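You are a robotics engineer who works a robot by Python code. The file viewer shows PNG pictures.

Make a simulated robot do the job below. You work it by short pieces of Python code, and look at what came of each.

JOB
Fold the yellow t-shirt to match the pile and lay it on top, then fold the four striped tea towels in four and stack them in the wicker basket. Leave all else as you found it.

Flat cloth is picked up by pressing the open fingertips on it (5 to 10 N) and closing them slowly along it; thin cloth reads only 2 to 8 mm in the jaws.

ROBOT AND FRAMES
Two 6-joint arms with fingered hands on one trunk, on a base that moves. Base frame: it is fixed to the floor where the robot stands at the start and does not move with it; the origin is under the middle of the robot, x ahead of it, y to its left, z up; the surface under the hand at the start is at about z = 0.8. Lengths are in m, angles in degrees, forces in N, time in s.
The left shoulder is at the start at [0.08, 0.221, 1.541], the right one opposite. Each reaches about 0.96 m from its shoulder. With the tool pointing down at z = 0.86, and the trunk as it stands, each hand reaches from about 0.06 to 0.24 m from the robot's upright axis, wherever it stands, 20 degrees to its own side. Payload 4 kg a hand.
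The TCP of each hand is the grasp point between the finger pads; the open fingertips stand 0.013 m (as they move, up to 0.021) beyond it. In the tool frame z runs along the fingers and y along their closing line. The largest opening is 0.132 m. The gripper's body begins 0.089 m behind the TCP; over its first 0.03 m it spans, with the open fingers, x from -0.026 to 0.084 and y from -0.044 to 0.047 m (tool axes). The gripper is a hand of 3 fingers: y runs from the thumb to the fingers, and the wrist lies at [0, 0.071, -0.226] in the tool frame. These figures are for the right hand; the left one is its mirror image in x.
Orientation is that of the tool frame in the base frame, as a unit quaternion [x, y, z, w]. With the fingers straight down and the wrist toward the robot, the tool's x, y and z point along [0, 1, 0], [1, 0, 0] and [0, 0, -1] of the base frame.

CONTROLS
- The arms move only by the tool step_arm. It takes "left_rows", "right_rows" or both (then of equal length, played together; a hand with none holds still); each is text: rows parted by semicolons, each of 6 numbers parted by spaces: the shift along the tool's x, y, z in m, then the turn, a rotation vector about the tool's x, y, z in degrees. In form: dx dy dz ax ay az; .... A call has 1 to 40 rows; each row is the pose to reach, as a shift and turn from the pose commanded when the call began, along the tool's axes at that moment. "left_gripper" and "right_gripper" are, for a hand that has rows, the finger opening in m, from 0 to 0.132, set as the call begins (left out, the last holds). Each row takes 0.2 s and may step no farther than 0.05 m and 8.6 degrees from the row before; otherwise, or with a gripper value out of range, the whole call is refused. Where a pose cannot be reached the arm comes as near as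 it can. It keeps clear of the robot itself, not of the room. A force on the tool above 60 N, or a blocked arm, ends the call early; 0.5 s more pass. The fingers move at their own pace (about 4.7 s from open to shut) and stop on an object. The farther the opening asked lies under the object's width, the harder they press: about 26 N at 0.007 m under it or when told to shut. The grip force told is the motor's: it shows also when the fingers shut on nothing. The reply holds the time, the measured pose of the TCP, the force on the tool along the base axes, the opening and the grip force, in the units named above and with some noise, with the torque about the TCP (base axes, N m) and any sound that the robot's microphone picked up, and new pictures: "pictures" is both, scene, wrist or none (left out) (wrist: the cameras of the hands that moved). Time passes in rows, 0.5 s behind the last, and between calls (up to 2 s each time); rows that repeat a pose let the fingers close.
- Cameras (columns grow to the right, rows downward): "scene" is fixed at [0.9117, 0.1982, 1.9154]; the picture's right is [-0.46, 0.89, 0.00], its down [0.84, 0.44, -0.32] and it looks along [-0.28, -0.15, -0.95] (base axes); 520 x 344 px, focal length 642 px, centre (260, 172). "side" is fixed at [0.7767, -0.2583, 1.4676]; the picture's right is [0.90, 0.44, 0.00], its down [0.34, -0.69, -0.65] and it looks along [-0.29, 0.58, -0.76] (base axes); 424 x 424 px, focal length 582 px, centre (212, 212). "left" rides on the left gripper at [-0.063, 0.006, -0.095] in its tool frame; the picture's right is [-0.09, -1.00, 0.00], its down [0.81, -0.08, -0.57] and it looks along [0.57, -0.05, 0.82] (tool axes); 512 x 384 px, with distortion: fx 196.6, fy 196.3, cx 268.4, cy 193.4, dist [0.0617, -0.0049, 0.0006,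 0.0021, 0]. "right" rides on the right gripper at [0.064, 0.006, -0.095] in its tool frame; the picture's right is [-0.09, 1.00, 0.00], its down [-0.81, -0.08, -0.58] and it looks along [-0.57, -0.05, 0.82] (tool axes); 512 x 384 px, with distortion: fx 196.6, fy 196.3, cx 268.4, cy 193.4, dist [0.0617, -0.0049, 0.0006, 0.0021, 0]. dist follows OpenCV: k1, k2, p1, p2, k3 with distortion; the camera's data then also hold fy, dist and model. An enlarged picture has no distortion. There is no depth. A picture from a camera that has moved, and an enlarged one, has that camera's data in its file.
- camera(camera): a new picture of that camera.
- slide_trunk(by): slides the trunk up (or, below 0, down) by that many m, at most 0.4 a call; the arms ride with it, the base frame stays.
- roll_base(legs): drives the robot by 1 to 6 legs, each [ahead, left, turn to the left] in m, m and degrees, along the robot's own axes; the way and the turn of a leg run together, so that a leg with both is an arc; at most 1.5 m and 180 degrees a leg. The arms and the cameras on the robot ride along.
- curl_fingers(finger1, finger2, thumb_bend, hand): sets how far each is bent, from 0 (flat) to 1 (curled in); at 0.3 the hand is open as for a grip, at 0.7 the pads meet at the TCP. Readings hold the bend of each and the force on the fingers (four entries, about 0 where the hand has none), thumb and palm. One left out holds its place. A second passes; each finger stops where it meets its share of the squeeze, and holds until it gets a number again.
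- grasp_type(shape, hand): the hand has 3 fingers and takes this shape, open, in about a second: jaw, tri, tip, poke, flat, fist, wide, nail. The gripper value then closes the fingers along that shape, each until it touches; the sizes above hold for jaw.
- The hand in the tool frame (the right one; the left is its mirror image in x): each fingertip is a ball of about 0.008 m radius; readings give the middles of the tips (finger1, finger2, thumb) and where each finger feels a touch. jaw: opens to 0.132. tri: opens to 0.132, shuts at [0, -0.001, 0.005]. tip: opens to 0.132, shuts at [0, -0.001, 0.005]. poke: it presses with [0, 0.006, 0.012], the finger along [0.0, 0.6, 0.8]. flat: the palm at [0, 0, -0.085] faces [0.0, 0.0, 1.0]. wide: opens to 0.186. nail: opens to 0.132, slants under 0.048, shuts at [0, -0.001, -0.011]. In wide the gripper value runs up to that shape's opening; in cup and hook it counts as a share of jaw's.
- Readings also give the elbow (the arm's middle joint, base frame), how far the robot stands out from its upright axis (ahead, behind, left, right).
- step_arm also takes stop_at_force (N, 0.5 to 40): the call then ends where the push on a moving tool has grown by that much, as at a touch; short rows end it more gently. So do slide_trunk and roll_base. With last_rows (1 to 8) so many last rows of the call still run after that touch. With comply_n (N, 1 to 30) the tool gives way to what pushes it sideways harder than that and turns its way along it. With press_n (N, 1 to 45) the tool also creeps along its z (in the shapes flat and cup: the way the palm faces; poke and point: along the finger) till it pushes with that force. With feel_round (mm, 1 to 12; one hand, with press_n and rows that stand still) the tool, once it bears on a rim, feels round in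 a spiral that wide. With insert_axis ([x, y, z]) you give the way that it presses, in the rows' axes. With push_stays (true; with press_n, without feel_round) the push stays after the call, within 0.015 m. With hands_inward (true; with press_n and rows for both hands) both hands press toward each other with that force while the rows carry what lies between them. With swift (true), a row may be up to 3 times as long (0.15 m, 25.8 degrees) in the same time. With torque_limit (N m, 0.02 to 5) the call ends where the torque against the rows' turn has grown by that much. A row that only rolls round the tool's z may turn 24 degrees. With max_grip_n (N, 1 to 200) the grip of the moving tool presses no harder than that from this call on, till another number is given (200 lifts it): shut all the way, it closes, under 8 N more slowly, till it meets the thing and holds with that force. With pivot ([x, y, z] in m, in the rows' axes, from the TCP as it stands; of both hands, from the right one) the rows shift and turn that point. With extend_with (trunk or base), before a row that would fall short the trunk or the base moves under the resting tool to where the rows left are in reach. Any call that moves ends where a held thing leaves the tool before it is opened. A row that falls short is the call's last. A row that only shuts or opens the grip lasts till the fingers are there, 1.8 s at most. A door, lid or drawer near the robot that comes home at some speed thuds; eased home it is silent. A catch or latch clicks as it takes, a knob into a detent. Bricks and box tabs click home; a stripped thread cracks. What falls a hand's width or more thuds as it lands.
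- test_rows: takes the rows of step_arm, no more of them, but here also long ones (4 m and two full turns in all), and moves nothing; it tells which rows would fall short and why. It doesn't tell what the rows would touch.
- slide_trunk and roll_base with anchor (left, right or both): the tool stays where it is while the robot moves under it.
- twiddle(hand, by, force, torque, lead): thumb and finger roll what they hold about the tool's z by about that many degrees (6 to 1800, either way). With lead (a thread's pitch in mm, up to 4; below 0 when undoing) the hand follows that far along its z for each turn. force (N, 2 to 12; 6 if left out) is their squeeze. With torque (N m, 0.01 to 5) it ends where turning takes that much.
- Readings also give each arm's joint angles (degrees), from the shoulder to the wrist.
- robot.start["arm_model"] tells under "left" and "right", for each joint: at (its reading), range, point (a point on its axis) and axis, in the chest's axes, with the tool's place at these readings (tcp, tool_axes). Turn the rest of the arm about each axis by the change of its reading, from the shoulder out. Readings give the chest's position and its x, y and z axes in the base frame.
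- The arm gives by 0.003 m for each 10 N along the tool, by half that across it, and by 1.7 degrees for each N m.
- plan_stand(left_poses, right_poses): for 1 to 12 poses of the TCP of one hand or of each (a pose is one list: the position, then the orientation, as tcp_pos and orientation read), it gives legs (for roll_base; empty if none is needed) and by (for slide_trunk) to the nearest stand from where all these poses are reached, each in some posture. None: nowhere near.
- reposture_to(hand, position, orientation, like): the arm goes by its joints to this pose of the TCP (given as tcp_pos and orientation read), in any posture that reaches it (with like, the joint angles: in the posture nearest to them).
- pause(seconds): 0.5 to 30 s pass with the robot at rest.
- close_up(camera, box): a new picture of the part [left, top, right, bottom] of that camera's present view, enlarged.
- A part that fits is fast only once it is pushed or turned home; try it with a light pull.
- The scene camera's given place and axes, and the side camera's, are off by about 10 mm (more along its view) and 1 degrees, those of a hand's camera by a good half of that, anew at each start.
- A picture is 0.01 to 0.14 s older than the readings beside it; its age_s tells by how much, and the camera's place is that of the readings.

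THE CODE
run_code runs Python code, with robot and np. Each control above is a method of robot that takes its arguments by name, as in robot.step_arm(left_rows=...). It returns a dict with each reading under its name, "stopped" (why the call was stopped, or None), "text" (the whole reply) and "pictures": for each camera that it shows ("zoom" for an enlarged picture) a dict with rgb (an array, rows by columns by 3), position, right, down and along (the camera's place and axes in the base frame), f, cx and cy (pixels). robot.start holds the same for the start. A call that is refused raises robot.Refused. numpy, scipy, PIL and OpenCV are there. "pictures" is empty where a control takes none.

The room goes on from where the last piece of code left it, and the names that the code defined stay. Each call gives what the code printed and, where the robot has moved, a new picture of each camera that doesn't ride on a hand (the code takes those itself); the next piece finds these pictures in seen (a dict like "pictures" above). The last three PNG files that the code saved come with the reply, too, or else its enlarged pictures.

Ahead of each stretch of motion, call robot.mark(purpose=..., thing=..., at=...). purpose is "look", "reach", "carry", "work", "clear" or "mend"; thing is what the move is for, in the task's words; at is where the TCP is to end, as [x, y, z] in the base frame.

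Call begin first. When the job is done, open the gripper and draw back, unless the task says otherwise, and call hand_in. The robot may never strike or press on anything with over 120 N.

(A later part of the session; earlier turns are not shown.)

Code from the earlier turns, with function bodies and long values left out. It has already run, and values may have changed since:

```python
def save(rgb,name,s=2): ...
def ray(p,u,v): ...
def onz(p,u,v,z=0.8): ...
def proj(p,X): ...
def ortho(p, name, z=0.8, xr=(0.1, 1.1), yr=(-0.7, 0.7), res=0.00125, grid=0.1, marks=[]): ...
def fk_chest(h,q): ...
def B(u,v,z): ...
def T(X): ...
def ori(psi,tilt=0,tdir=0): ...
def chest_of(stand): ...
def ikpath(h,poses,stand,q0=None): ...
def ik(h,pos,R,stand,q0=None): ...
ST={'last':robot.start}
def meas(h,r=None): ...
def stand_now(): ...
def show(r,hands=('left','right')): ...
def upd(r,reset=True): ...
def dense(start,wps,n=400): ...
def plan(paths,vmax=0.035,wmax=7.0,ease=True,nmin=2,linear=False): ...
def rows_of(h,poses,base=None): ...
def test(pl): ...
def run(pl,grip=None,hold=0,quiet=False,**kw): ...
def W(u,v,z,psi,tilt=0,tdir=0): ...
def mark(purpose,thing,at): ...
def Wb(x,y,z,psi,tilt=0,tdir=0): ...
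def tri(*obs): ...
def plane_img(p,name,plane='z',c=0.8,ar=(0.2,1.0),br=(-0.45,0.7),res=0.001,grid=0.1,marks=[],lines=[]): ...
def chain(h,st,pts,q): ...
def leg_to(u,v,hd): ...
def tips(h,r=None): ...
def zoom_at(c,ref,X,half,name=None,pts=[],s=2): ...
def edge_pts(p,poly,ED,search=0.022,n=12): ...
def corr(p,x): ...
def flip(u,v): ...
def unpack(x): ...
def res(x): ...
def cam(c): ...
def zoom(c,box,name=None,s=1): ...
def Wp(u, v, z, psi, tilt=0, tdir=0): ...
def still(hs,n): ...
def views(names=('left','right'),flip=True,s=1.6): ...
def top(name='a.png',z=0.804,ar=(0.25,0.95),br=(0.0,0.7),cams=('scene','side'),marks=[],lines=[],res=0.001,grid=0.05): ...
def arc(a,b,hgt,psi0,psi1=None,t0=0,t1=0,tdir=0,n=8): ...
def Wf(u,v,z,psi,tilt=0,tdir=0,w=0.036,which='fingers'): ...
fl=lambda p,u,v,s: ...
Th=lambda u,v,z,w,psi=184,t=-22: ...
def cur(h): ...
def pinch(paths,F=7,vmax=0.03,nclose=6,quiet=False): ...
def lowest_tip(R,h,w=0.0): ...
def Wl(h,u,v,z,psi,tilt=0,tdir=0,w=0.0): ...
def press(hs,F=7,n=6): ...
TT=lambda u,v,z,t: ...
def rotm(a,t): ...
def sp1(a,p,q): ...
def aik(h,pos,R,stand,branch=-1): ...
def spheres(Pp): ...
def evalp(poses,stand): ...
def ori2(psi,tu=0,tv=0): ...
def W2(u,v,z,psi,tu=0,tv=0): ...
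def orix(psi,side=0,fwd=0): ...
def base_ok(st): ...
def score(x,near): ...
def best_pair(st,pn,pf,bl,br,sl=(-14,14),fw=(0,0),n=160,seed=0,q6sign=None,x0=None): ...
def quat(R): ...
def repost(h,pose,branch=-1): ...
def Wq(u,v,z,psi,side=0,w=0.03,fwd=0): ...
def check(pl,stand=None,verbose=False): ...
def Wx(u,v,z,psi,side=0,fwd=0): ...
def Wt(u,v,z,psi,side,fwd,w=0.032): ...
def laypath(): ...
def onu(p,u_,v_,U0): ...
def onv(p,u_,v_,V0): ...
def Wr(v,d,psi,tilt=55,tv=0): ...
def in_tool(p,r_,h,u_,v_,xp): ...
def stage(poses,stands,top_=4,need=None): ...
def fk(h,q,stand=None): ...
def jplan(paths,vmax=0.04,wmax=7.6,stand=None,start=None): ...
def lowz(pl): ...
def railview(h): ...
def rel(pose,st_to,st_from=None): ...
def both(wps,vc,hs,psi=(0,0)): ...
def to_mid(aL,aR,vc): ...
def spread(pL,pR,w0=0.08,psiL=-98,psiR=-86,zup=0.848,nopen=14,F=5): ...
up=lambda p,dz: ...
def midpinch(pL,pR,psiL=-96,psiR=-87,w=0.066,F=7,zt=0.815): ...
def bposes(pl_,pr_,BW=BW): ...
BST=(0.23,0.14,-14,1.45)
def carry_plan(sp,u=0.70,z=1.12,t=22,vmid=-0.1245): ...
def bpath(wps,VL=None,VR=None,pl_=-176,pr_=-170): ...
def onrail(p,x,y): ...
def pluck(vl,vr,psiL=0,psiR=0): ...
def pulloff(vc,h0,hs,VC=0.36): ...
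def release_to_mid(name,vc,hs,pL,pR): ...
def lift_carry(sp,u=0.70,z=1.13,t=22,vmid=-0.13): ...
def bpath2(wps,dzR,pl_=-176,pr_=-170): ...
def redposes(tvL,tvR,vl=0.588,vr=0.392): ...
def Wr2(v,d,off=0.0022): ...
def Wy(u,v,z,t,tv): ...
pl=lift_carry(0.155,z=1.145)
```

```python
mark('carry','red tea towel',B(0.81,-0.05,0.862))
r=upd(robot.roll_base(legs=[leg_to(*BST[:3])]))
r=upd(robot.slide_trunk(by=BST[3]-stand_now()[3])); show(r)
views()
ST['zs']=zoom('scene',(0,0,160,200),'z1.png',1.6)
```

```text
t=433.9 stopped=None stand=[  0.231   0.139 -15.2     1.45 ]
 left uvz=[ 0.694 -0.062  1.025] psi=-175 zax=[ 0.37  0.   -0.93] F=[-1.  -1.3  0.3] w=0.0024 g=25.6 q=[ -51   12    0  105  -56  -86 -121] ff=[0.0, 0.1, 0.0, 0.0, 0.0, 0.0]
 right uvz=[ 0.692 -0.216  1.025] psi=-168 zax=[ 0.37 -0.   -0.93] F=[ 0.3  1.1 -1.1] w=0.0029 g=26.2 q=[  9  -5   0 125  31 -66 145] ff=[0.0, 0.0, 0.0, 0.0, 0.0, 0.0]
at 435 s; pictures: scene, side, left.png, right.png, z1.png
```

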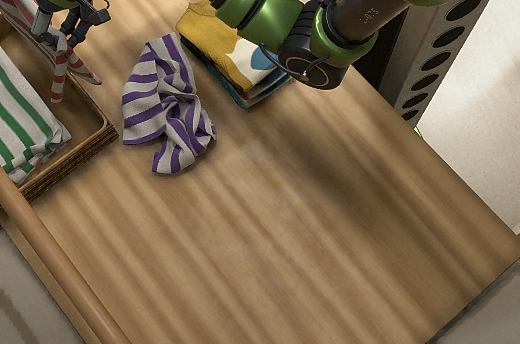

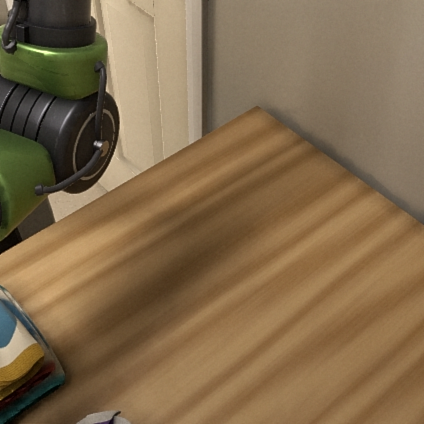

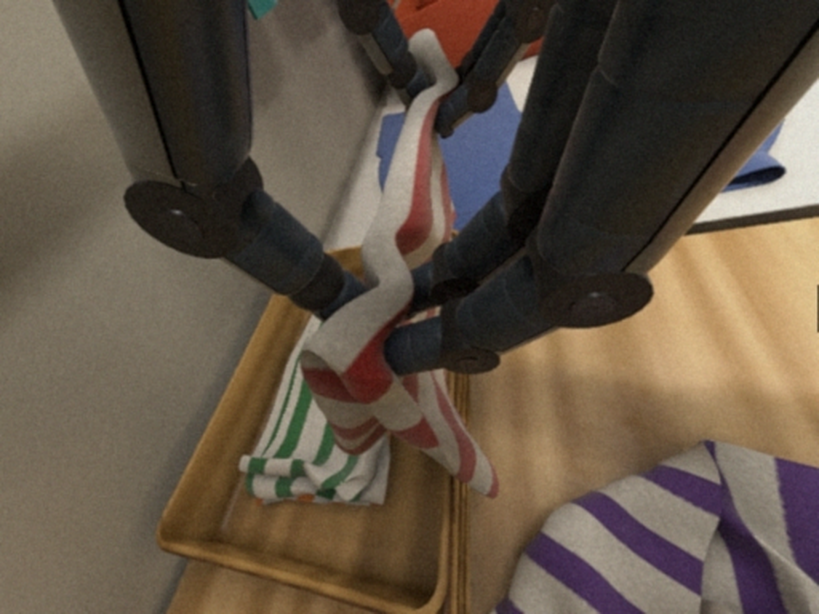

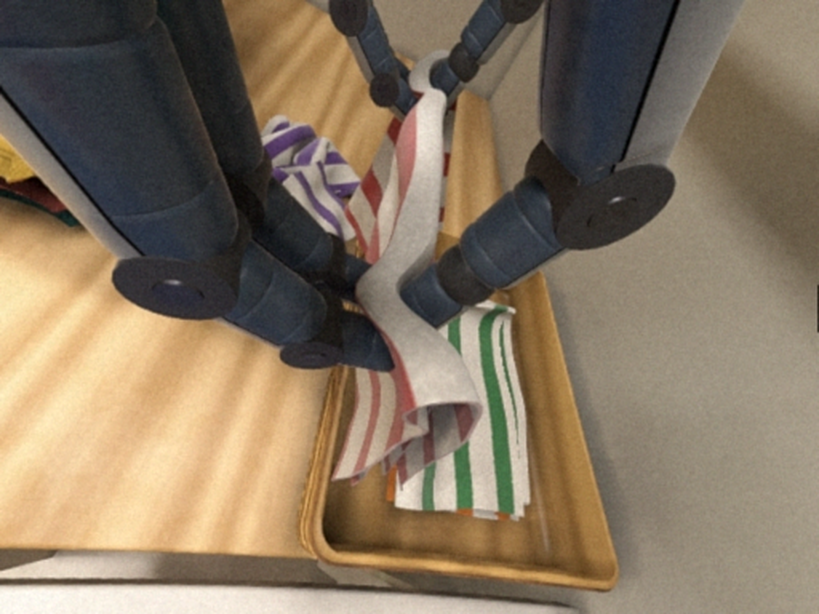

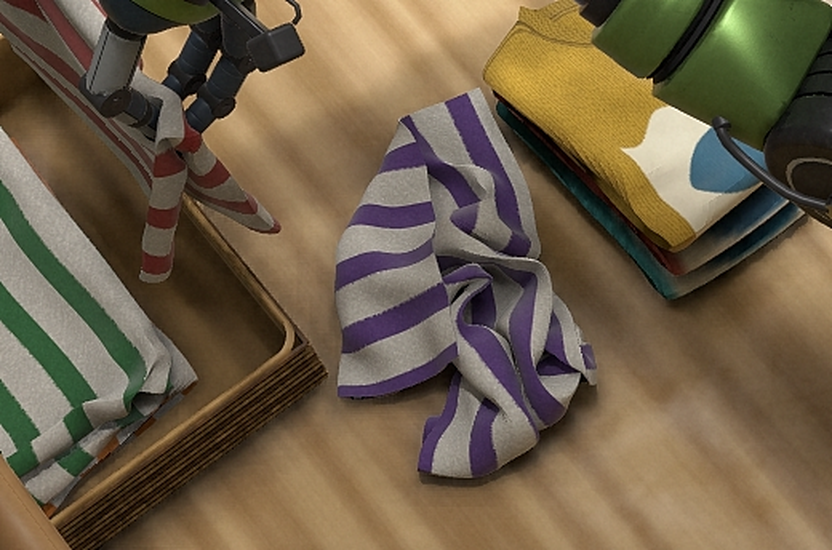

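```python
L,R_,S=ST['left_pic'],ST['right_pic'],ST['zs']
tl,tr=T(meas('left')[0]),T(meas('right')[0])
a=tri(fl(L,494,496,1.6),(S,279/1.6,231/1.6),fl(R_,346,210,1.6)); print('near L',a,a[0]-tl)
a=tri(fl(L,352,452,1.6),(S,158/1.6,282/1.6)); print('far L',a,a[0]-tl)
a=tri(fl(L,456,215,1.6),fl(R_,334,479,1.6)); print('near R',a,a[0]-tr)
```

```text
near L (array([ 0.678, -0.03 ,  0.899]), [0.001, 0.0002, 0.001]) [-0.016  0.032 -0.127]
far L (array([ 0.759, -0.038,  0.92 ]), [0.0007, 0.0007]) [ 0.064  0.024 -0.106]
near R (array([ 0.708, -0.255,  0.917]), [0.0009, 0.0009]) [ 0.016 -0.039 -0.108]
at 435 s; pictures: none, as the robot has not moved
```

```python
VL,VR=-0.051,-0.205
wps=[(0.80,1.03,28),(0.895,1.002,35),(0.909,0.969,37),(0.886,0.947,36),(0.848,0.903,33),(0.81,0.861,29)]
pl=plan(bpath2(wps,[0,-0.01,-0.024,-0.02,-0.012,-0.003]),vmax=0.022); check(pl); print(lowz(pl))
r=run(pl)
views()
```

```text
rows 21 joint margin 24, arm gap 0.028, wall gap 0.020, largest joint step 7
{'left': (np.float64(0.861), np.float64(0.909)), 'right': (np.float64(0.858), np.float64(0.909))}
t=439.4 stopped=None stand=[  0.231   0.139 -15.2     1.45 ]
 left uvz=[ 0.81  -0.051  0.86 ] psi=-176 zax=[ 0.49  0.   -0.87] F=[-0.   0.5  1.1] w=0.0022 g=26.3 q=[-40  16   0  68 -69 -57 -94] ff=[0.0, 0.1, 0.1, 0.0, 0.0, 0.0]
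 right uvz=[ 0.809 -0.205  0.858] psi=-168 zax=[ 0.49 -0.   -0.87] F=[ 0.6  0.8 -2.2] w=0.0029 g=26.2 q=[  2   4   0  82  51 -30 118] ff=[0.0, 0.1, 0.0, 0.1, 0.1, 0.0]
at 439 s; pictures: scene, side, left.png, right.png
```

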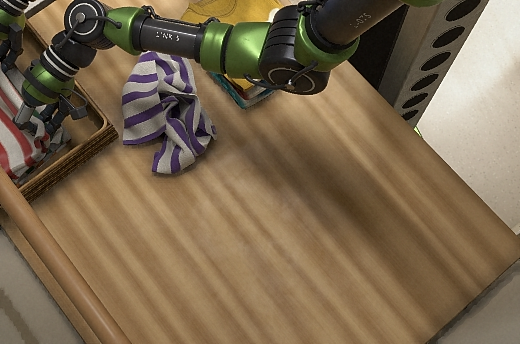

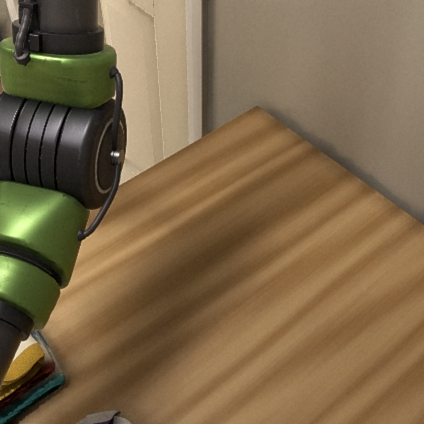

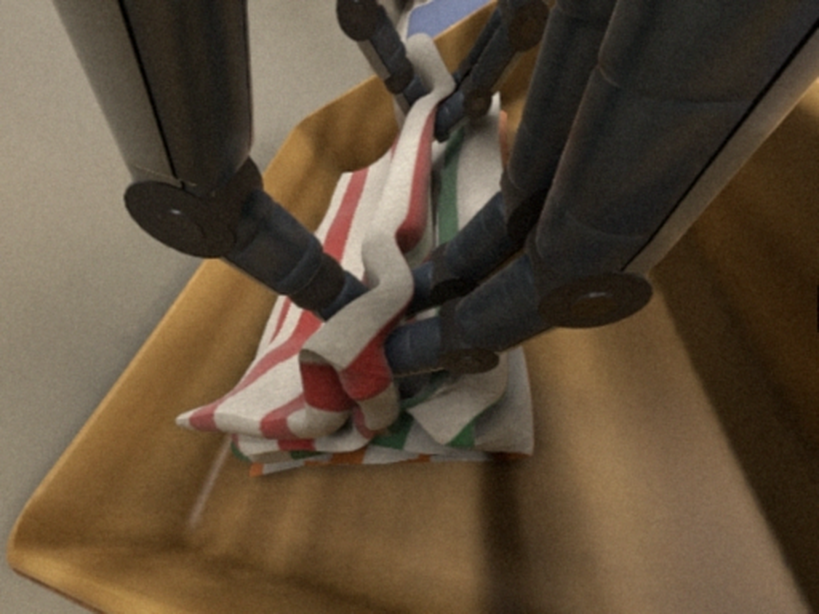

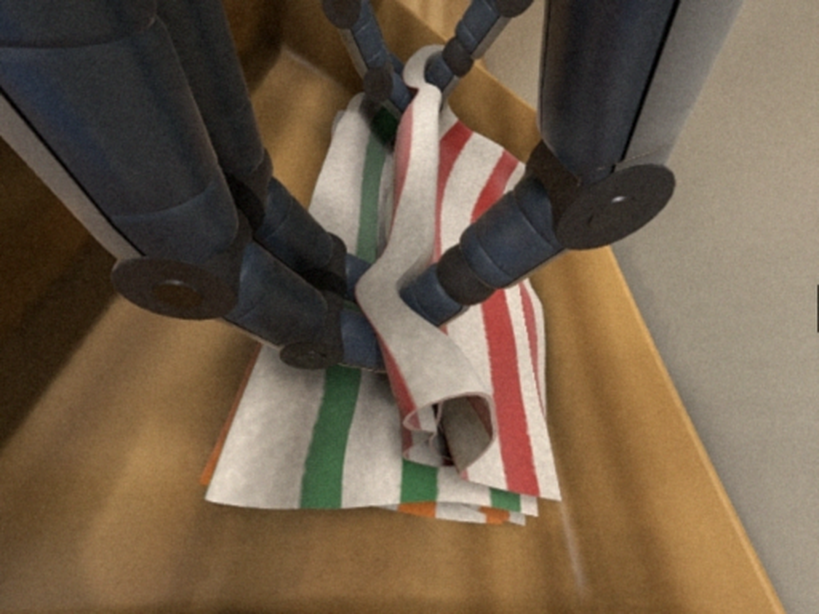

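```python
mark('clear','red tea towel',B(0.74,VL,0.98))
pl=plan(bpath([(0.794,0.864,23)]),nmin=5,ease=False)
r=run(pl,grip={'left':0.036,'right':0.036},quiet=True)
pl=plan(bpath([(0.781,0.876,18),(0.768,0.90,16),(0.735,0.98,20)]),vmax=0.03); check(pl)
r=run(pl)
top('a.png',z=0.84,ar=(0.66,1.0),br=(-0.33,0.08),res=0.001,cams=('scene','left','right'))
views()
```

```text
rows 7 joint margin 26, arm gap 0.029, wall gap 0.126, largest joint step 6
t=443.4 stopped=None stand=[  0.231   0.139 -15.2     1.45 ]
 left uvz=[ 0.735 -0.051  0.98 ] psi=-176 zax=[ 0.34  0.   -0.94] F=[-0.7  0.3 -0.3] w=0.0358 g=0.0 q=[ -45   12    0   98  -52  -78 -119] ff=[0.0, 0.0, 0.1, 0.0, 0.1, 0.0]
 right uvz=[ 0.736 -0.205  0.98 ] psi=-170 zax=[ 0.34 -0.   -0.94] F=[ 0.4 -0.9 -1.6] w=0.0351 g=0.1 q=[  4  -1   0 113  27 -59 147] ff=[0.0, 0.0, 0.0, 0.0, 0.0, 0.1]
at 443 s; pictures: scene, side, a.png, left.png, right.png
```

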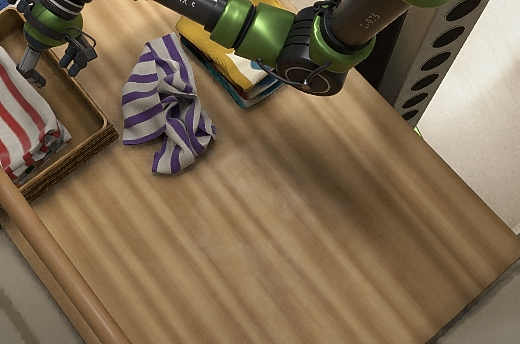

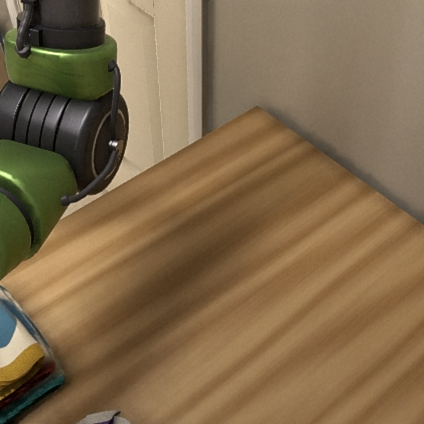

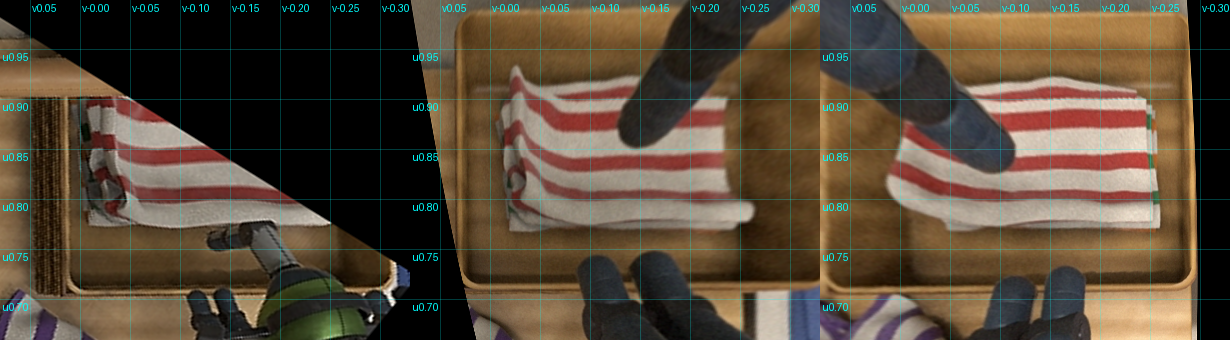

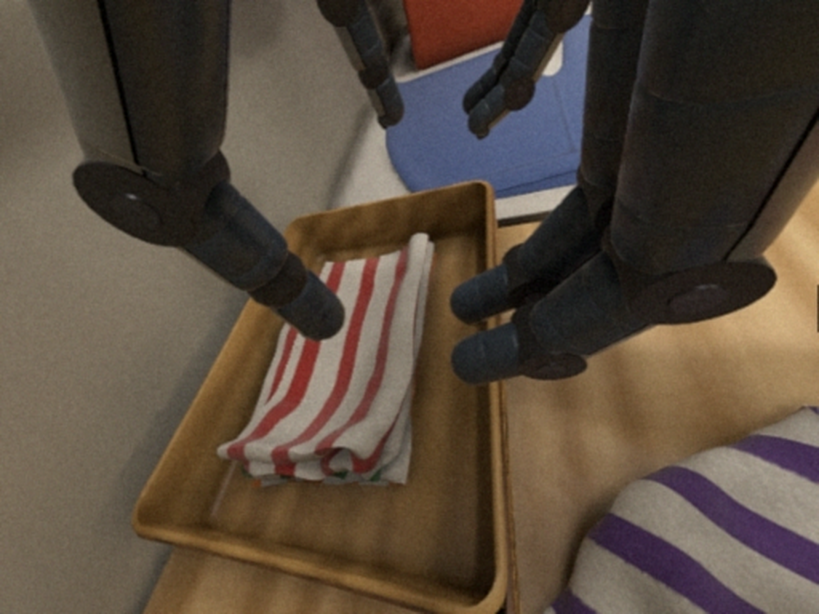

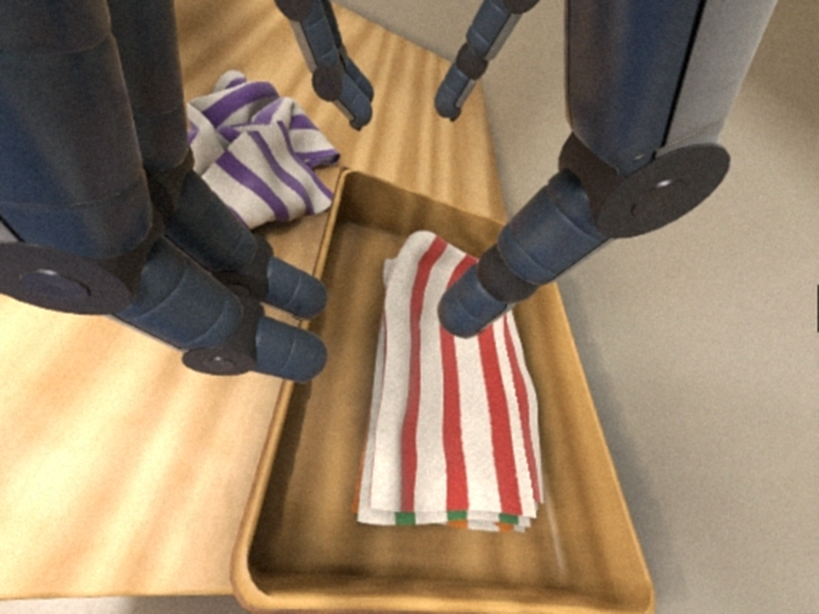

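```python
ST['zp']=zoom('scene',(100,20,240,185),'z1.png',2.6)
im=plane_img(ST['zp'],'a.png','z',0.812,(0.44,0.76),(-0.14,0.2),0.0004,0.02)
p=zoom('right',(260,220,430,360)); save(p['rgb'][::-1,::-1],'z2.png',1.8); ST['zr']=p
```

```text
at 443 s; pictures: z1.png, a.png, z2.png
```

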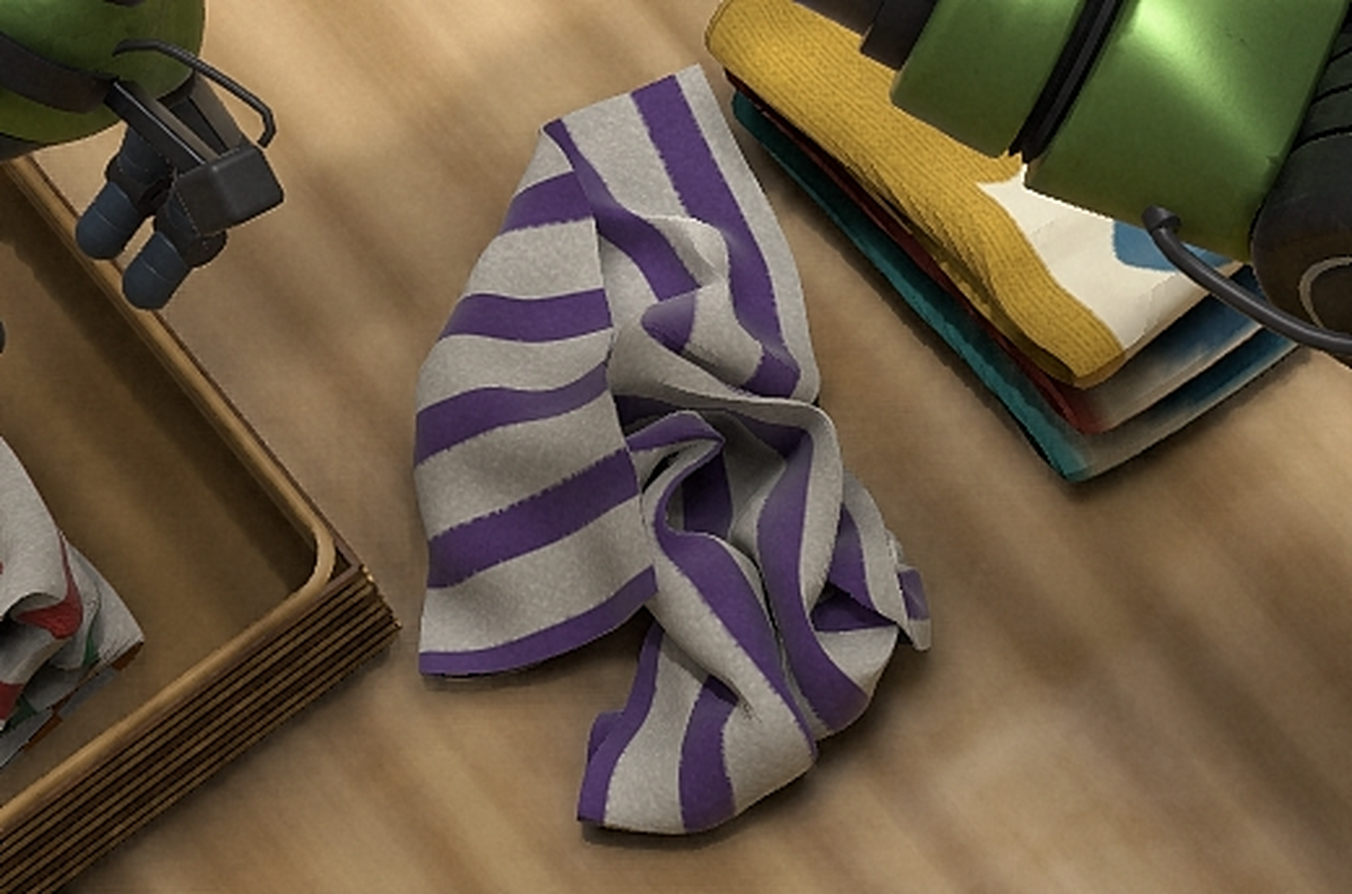

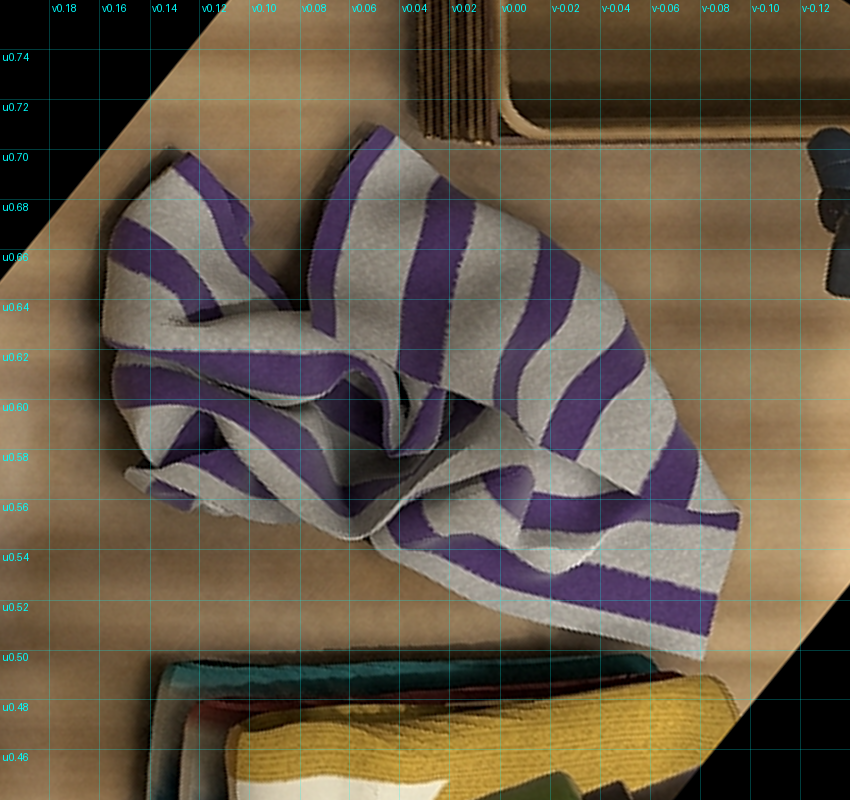

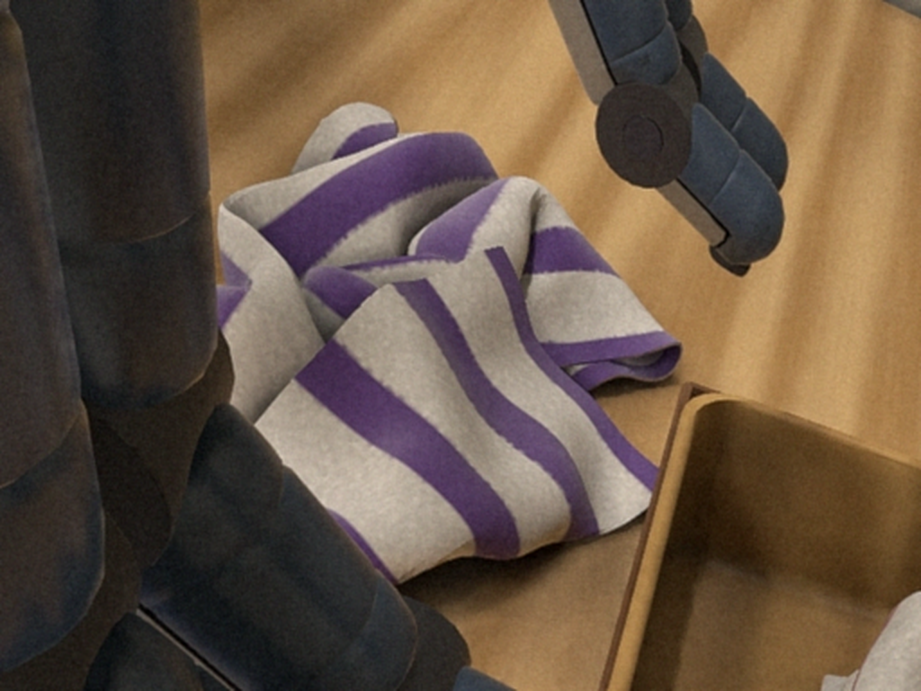

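```python
P,Rz=ST['zp'],ST['zr']
for nm,a,b in (('A',(500,248),(656,592)),('s1 inner',(486,251),(654,567)),('s2 a',(425,279),(639,494)),('s2 b',(393,286),(628,447)),('s3a',(333,340),(608,362)),('s3b',(297,378),(611,328)),('lobe fold',(681,347),(578,820))):
    print(nm,tri(fl(Rz,*a,1.8),(P,b[0]/2.6,b[1]/2.6)))
print('B',onz(P,700/2.6,66/2.6,0.806),onz(P,542/2.6,128/2.6,0.808),onz(P,633/2.6,92/2.6,0.806))
st=(0,0,0,1.57)
for psi in (0,-178):
    print('psi',psi)
    for z in (1.34,1.27,1.05):
        row=[]
        for d in (0.40,0.45,0.5,0.55,0.6,0.65,0.7,0.75):
            b=max((round(min(aik('left',*W(d,0.11,z,psi,t),st)[1],aik('right',*W(d,-0.11,z,psi,t),st)[1])),t) for t in range(0,91,10))
            ts=[t for t in range(0,91,10) if min(aik('left',*W(d,0.11,z,psi,t),st)[1],aik('right',*W(d,-0.11,z,psi,t),st)[1])>6]
            row.append((d,b,min(ts) if ts else None))
        print(z,row)
```

```text
A (array([0.634, 0.091, 0.852]), [0.0004, 0.0004])
s1 inner (array([0.63 , 0.085, 0.853]), [0.0004, 0.0004])
s2 a (array([0.618, 0.059, 0.851]), [0.0001, 0.0001])
s2 b (array([0.612, 0.045, 0.855]), [0.0008, 0.0008])
s3a (array([0.601, 0.015, 0.851]), [0.0039, 0.0039])
s3b (array([0.594, 0.002, 0.844]), [0.0056, 0.0056])
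lobe fold (array([0.7  , 0.127, 0.818]), [0.0001, 0.0001])
B [ 0.422 -0.271  0.806] [ 0.471 -0.308  0.808] [ 0.442 -0.288  0.806]
psi 0
1.34 [(0.4, (-11, 90), None), (0.45, (-6, 90), None), (0.5, (-1, 90), None), (0.55, (6, 90), None), (0.6, (13, 90), 80), (0.65, (21, 90), 80), (0.7, (30, 90), 80), (0.75, (36, 90), 70)]
1.27 [(0.4, (-1, 90), None), (0.45, (3, 90), None), (0.5, (7, 90), 90), (0.55, (13, 90), 70), (0.6, (20, 90), 70), (0.65, (28, 90), 70), (0.7, (36, 90), 70), (0.75, (45, 90), 60)]
1.05 [(0.4, (32, 90), 40), (0.45, (37, 90), 40), (0.5, (43, 90), 40), (0.55, (48, 90), 40), (0.6, (54, 90), 40), (0.65, (61, 90), 40), (0.7, (64, 80), 30), (0.75, (53, 80), 30)]
psi -178
1.34 [(0.4, (10, 90), 90), (0.45, (13, 90), 80), (0.5, (17, 90), 80), (0.55, (21, 90), 60), (0.6, (22, 80), 50), (0.65, (30, 80), 60), (0.7, (38, 80), 60), (0.75, (39, 70), 60)]
1.27 [(0.4, (22, 90), 70), (0.45, (19, 90), 70), (0.5, (21, 80), 60), (0.55, (26, 80), 40), (0.6, (29, 80), 40), (0.65, (33, 70), 50), (0.7, (41, 70), 50), (0.75, (50, 70), 50)]
1.05 [(0.4, (35, 70), 0), (0.45, (37, 60), 0), (0.5, (40, 50), 0), (0.55, (45, 50), 10), (0.6, (51, 50), 10), (0.65, (58, 50), 20), (0.7, (59, 50), 20), (0.75, (47, 50), 20)]
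at 443 s; pictures: none, as the robot has not moved
```

```python
Bc=T(onz(P,700/2.6,66/2.6,0.806)); Bf=T(onz(P,542/2.6,128/2.6,0.808)); print(Bc,Bf)
tdir_=(Bf-Bc)[:2]/np.linalg.norm((Bf-Bc)[:2]); nrm=np.array([tdir_[1],-tdir_[0]]); psiB=np.degrees(np.arctan2(nrm[1],nrm[0]))
WB=0.046; pB=Bc[:2]+0.033*tdir_+nrm*(0.010-WB/2-0.008); print(pB,psiB)
ready=W(0.47,0.30,1.02,-115,55,-25)
def SL(VC,pL,tl):
    return [(W(u,VC+0.11,z,pL,t+tl),W(u,VC-0.11,z,0,t)) for u,z,t in ((0.53,1.29,82),(0.75,1.06,60),(0.53,0.83,35))]
for pL,tl in ((0,0),(-175,-15)):
    poses=[(ready,Wq(*pB,0.812,psiB,0,WB)),(ready,W(0.62,0.12,1.28,0,75))]+SL(0.32,pL,tl)
    stands=[(su,sv,hd,1.57) for su in (-0.1,-0.06,-0.02,0.02) for sv in (0.1,0.15,0.2,0.25) for hd in (-10,0,10,20)]
    print(pL); stage(poses,stands,5)
```

```text
[ 0.495 -0.083  0.806] [ 0.554 -0.098  0.808]
[ 0.532 -0.071] -103.82157820415267
0
   (17, (-0.06, 0.15, 10, 1.57), 17, 0.036, 0.164)
   (14, (-0.06, 0.2, 10, 1.57), 14, 0.036, 0.16)
   (14, (-0.02, 0.1, 10, 1.57), 14, 0.036, 0.164)
   (13, (-0.02, 0.1, 20, 1.57), 13, 0.036, 0.164)
   (13, (-0.02, 0.15, 10, 1.57), 13, 0.036, 0.164)
-175
   (-1, (-0.02, 0.25, 20, 1.57), -1, 0.083, 0.115)
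   (-1, (0.02, 0.1, 0, 1.57), -1, 0.083, 0.139)
   (-1, (0.02, 0.25, 0, 1.57), -1, 0.083, 0.059)
   (-2, (-0.02, 0.25, 10, 1.57), -2, 0.083, 0.099)
   (-2, (0.02, 0.25, -10, 1.57), -2, 0.083, 0.046)
at 443 s; pictures: none, as the robot has not moved
```

```python
S1=(-0.05,0.14,10,1.57)
mark('reach','purple tea towel',B(*pB,0.816))
r=upd(robot.slide_trunk(by=1.57-stand_now()[3]))
r=upd(robot.roll_base(legs=[leg_to(*S1[:3])])); show(r)
hR=Wq(*pB,0.86,psiB,0,WB)
midL=W(0.45,0.33,1.10,-85,35,0)
cr=cur('right')
pl=jplan({'left':[W(0.47,0.22,1.11,-125,28,10),midL],'right':[W(0.55,-0.05,0.98,-125,10,10),hR]}); check(pl); print(lowz(pl))
```

```text
t=447.8 stopped=None stand=[-0.05   0.139 10.     1.57 ]
 left uvz=[0.486 0.181 1.101] psi=-151 zax=[ 0.31  0.14 -0.94] F=[0.1 0.8 0. ] w=0.0358 g=0.1 q=[ -45   12    0   98  -52  -78 -119] ff=[0.1, 0.0, 0.0, 0.0, 0.0, 0.0]
 right uvz=[0.552 0.042 1.101] psi=-145 zax=[ 0.31  0.14 -0.94] F=[-0.2 -0.5 -1.6] w=0.0351 g=0.0 q=[  4  -1   0 113  27 -59 147] ff=[0.0, 0.0, 0.1, 0.1, 0.0, 0.0]
rows 12 joint margin 20, arm gap 0.040, wall gap 0.235, largest joint step 9
{'left': (np.float64(1.1), np.float64(0.486)), 'right': (np.float64(0.864), np.float64(0.552))}
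at 448 s; pictures: scene, side
```

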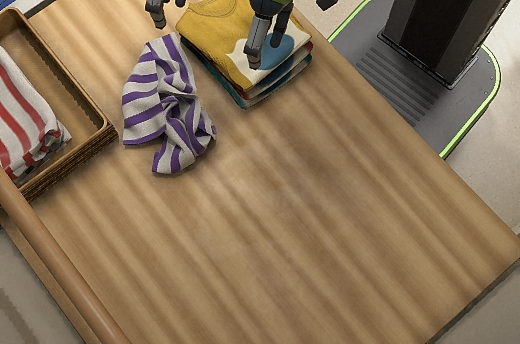

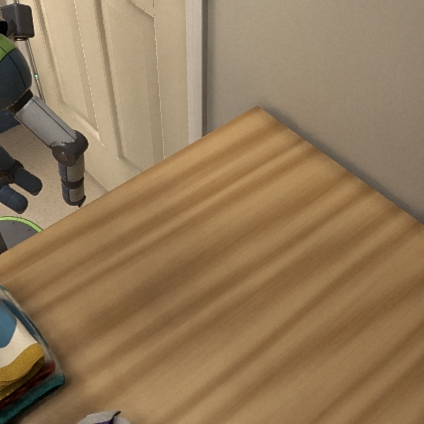

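```python
r=run(pl,grip={'left':0.06,'right':WB})
top('a.png',z=0.807,ar=(0.44,0.66),br=(-0.18,0.06),res=0.0005,cams=('scene','right'),grid=0.02,marks=[])
views(('right',))
print([np.round(T(t),3) for t in tips('right')])
```

```text
t=450.8 stopped=None stand=[-0.049  0.139 10.     1.57 ]
 left uvz=[0.452 0.33  1.099] psi=-86 zax=[ 0.57 -0.   -0.82] F=[0. 1. 0.] w=0.0594 g=0.2 q=[-28  -2   0 115 -47 -95 -66] ff=[0.0, 0.0, 0.0, 0.0, 0.0, 0.1]
 right uvz=[ 0.533 -0.071  0.863] psi=-104 zax=[-0.01 -0.02 -1.  ] F=[ 1.1 -0.4 -0.6] w=0.0440 g=0.1 q=[ 19  15   0  59  40 -75  84] ff=[0.0, 0.1, 0.0, 0.1, 0.0, 0.1]
[array([ 0.538, -0.104,  0.859]), array([ 0.514, -0.099,  0.858]), array([ 0.541, -0.04 ,  0.857])]
at 451 s; pictures: scene, side, a.png, right.png
```

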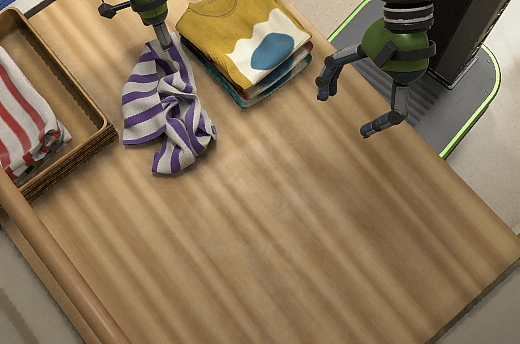

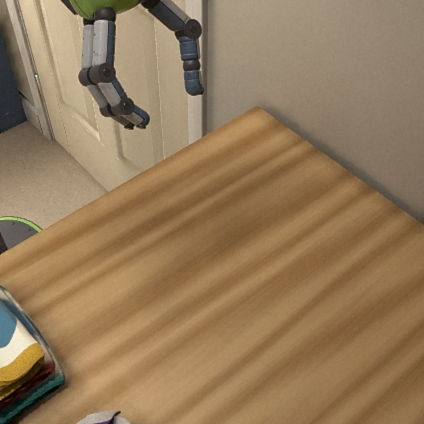

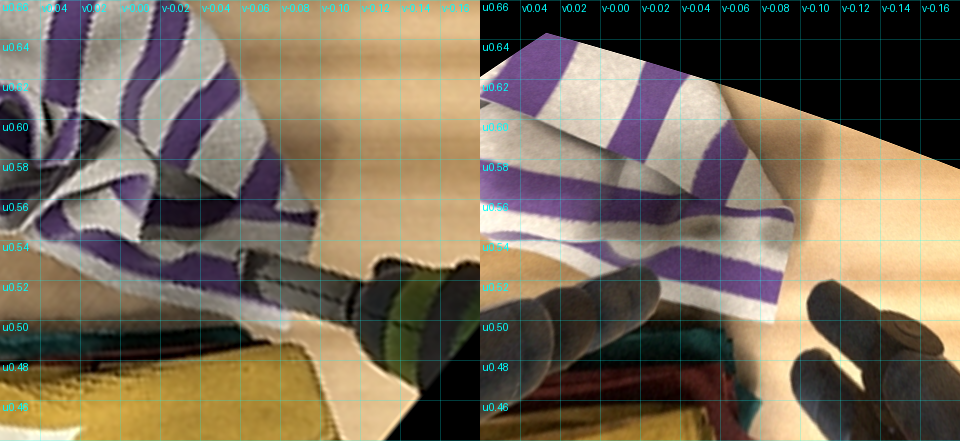

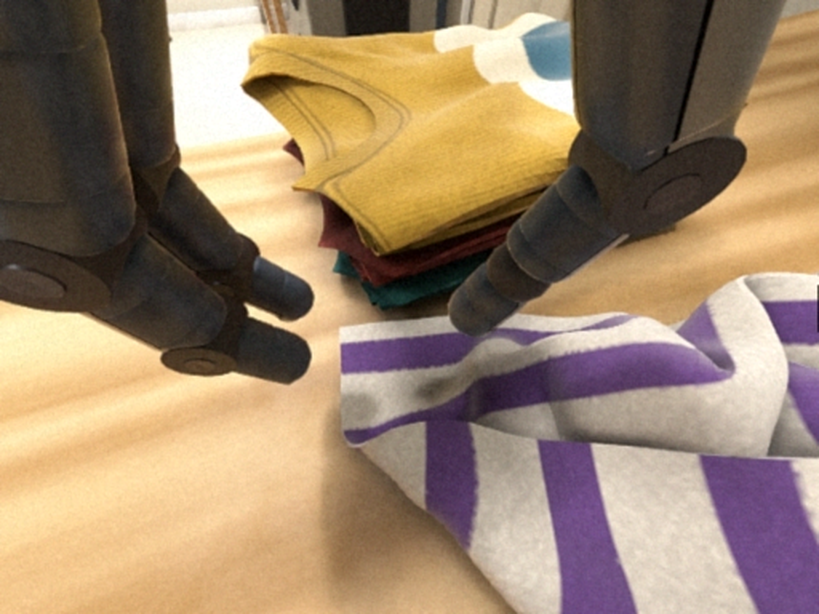

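```python
aR=Wq(0.531,-0.074,0.814,-101,0,0.045)
r=run(plan({'right':[aR]},vmax=0.022),quiet=True)
press(('right',),7,5)
r=run(still(('right',),9),grip={'right':0.0},press_n=7)
views(('right',))
p=zoom('right',(200,130,340,230)); save(p['rgb'][::-1,::-1],'z1.png',1.6)
```

```text
t=453.6 stopped=None stand=[-0.049  0.139 10.     1.57 ]
 right uvz=[ 0.532 -0.074  0.815] psi=-101 zax=[-0.01 -0.02 -1.  ] F=[-0.5 -0.6  5.8] w=0.0456 g=0.1 q=[ 19  22   0  40  43 -68  73] ff=[0.0, 0.1, 0.0, 0.0, 0.0, 0.0]
t=457.7 stopped=None stand=[-0.049  0.139 10.     1.57 ]
 right uvz=[ 0.533 -0.074  0.815] psi=-101 zax=[-0.   -0.02 -1.  ] F=[0.7 1.1 7.7] w=0.0000 g=25.3 q=[ 19  22   0  40  43 -68  72] ff=[0.0, 0.0, 0.0, 0.0, 0.1, 0.0]
at 458 s; pictures: scene, side, right.png, z1.png
```

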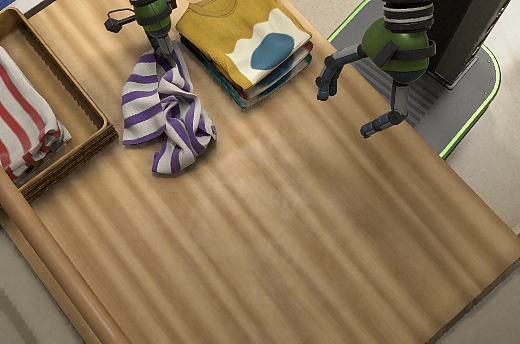

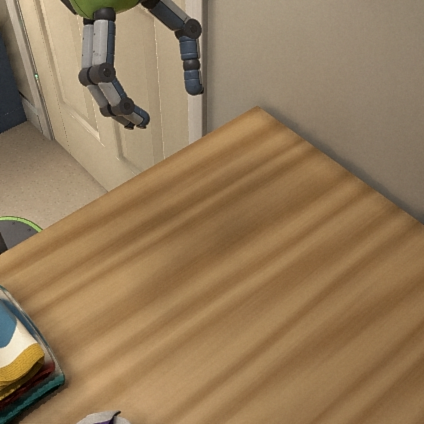

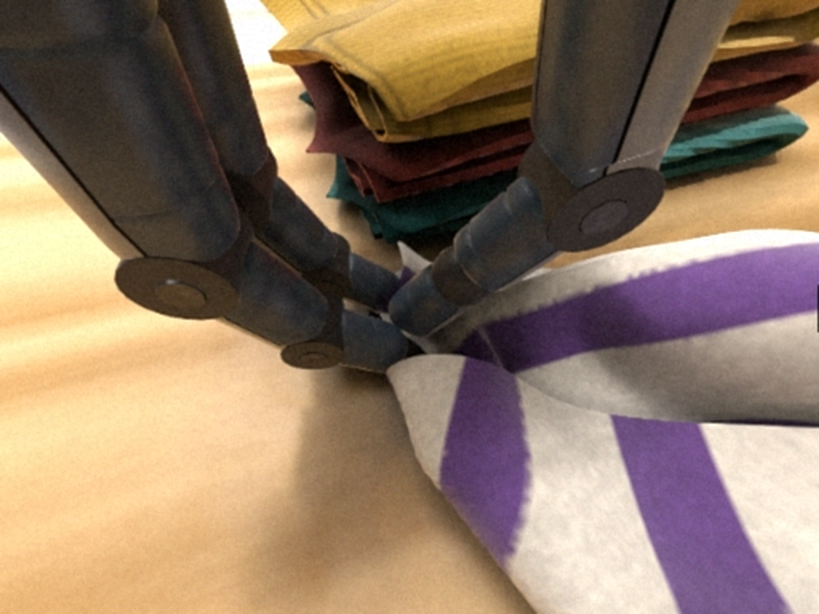

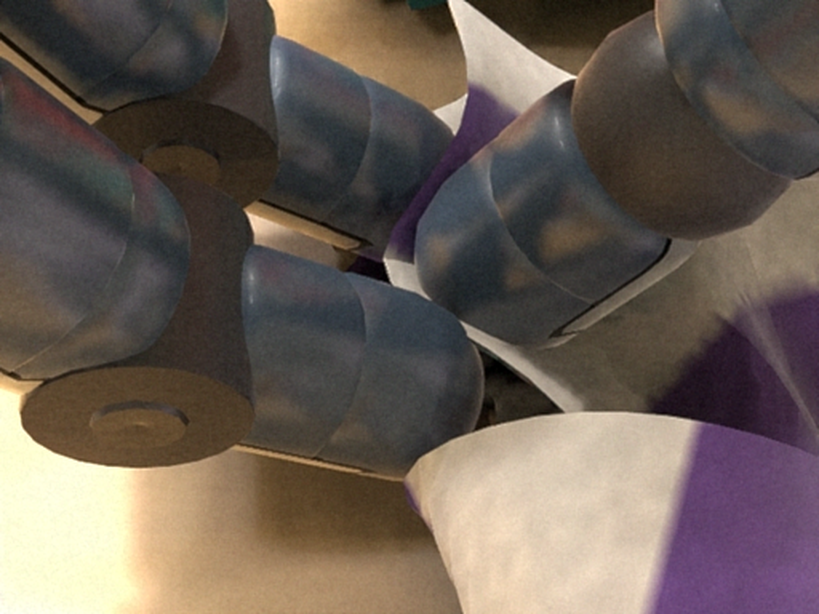

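```python
mark('work','purple tea towel',B(0.60,0.20,1.27))
pl=plan({'right':[W(0.545,-0.07,0.88,-95,3,0)]},vmax=0.02); r=run(pl)
views(('right',))
p=zoom('right',(200,110,360,230)); save(p['rgb'][::-1,::-1],'z1.png',1.6)
print(r['right_fingertips'])
```

```text
t=459.3 stopped=None stand=[-0.049  0.139 10.     1.57 ]
 right uvz=[ 0.543 -0.069  0.879] psi=-95 zax=[ 0.05 -0.01 -1.  ] F=[ 0.2 -0.4 -0.9] w=0.0000 g=25.6 q=[ 19  16   0  61  41 -80  77] ff=[0.1, 0.0, 0.0, 0.0, 0.0, 0.0]
[[0.0118, -0.0003, 0.0026], [-0.012, 0.0002, 0.0045], [-0.0005, -0.0112, 0.0022]]
at 462 s; pictures: scene, side, right.png, z1.png
```

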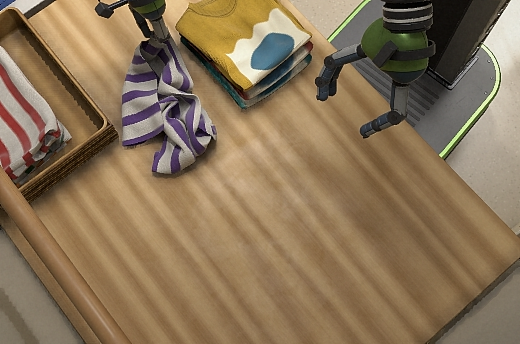

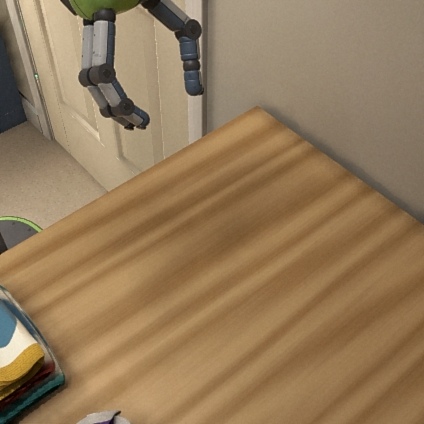

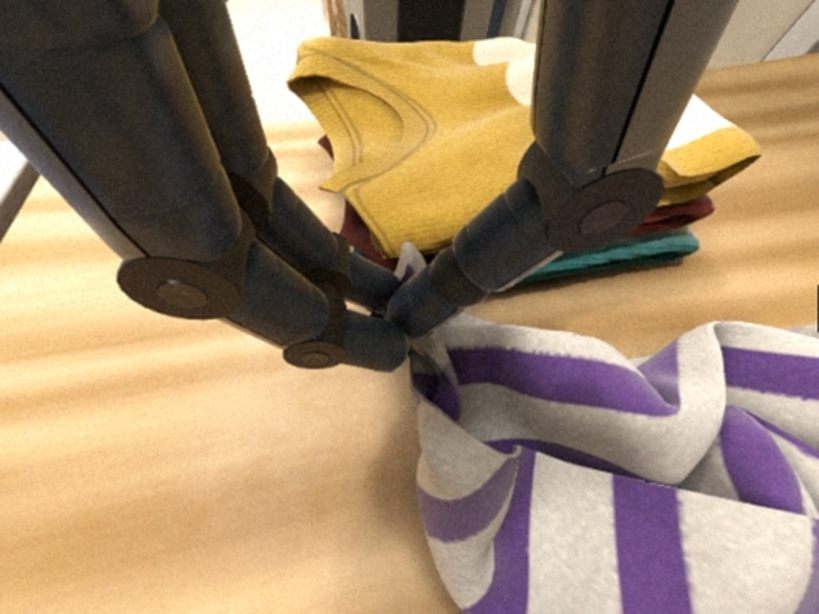

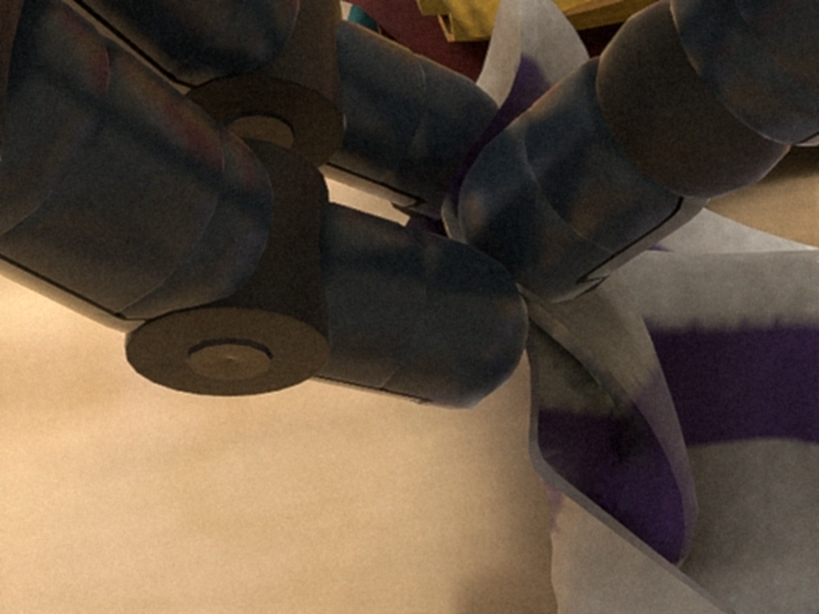

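```python
pa={'right':[W(0.575,-0.02,1.0,-70,22,0),W(0.60,0.10,1.14,-35,50,0),W(0.60,0.20,1.25,0,72,0)],
    'left':[W(0.445,0.36,1.09,-60,45,-5),W(0.435,0.39,1.07,-40,55,-15),W(0.425,0.41,1.05,-25,62,-25)]}
pl=plan(pa,vmax=0.024); check(pl)
r=run(pl,hold=2)
views()
```

```text
rows 22 joint margin 16, arm gap 0.202, wall gap 0.114, largest joint step 6
t=470.2 stopped=None stand=[-0.049  0.139 10.     1.57 ]
 right uvz=[0.598 0.199 1.25 ] psi=-0 zax=[ 0.95  0.   -0.31] F=[ 2.3 -1.6 -3.8] w=0.0000 g=26.1 q=[-28  14   0 112 -19 -99  30] ff=[0.0, 0.0, 0.0, 0.0, 0.1, 0.0]
 left uvz=[0.425 0.411 1.05 ] psi=-25 zax=[ 0.8  -0.38 -0.47] F=[0.2 2.1 0.4] w=0.0595 g=0.0 q=[ 11 -12   0 112  16 -85 -46] ff=[0.1, 0.1, 0.0, 0.0, 0.1, 0.0]
at 472 s; pictures: scene, side, left.png, right.png
```

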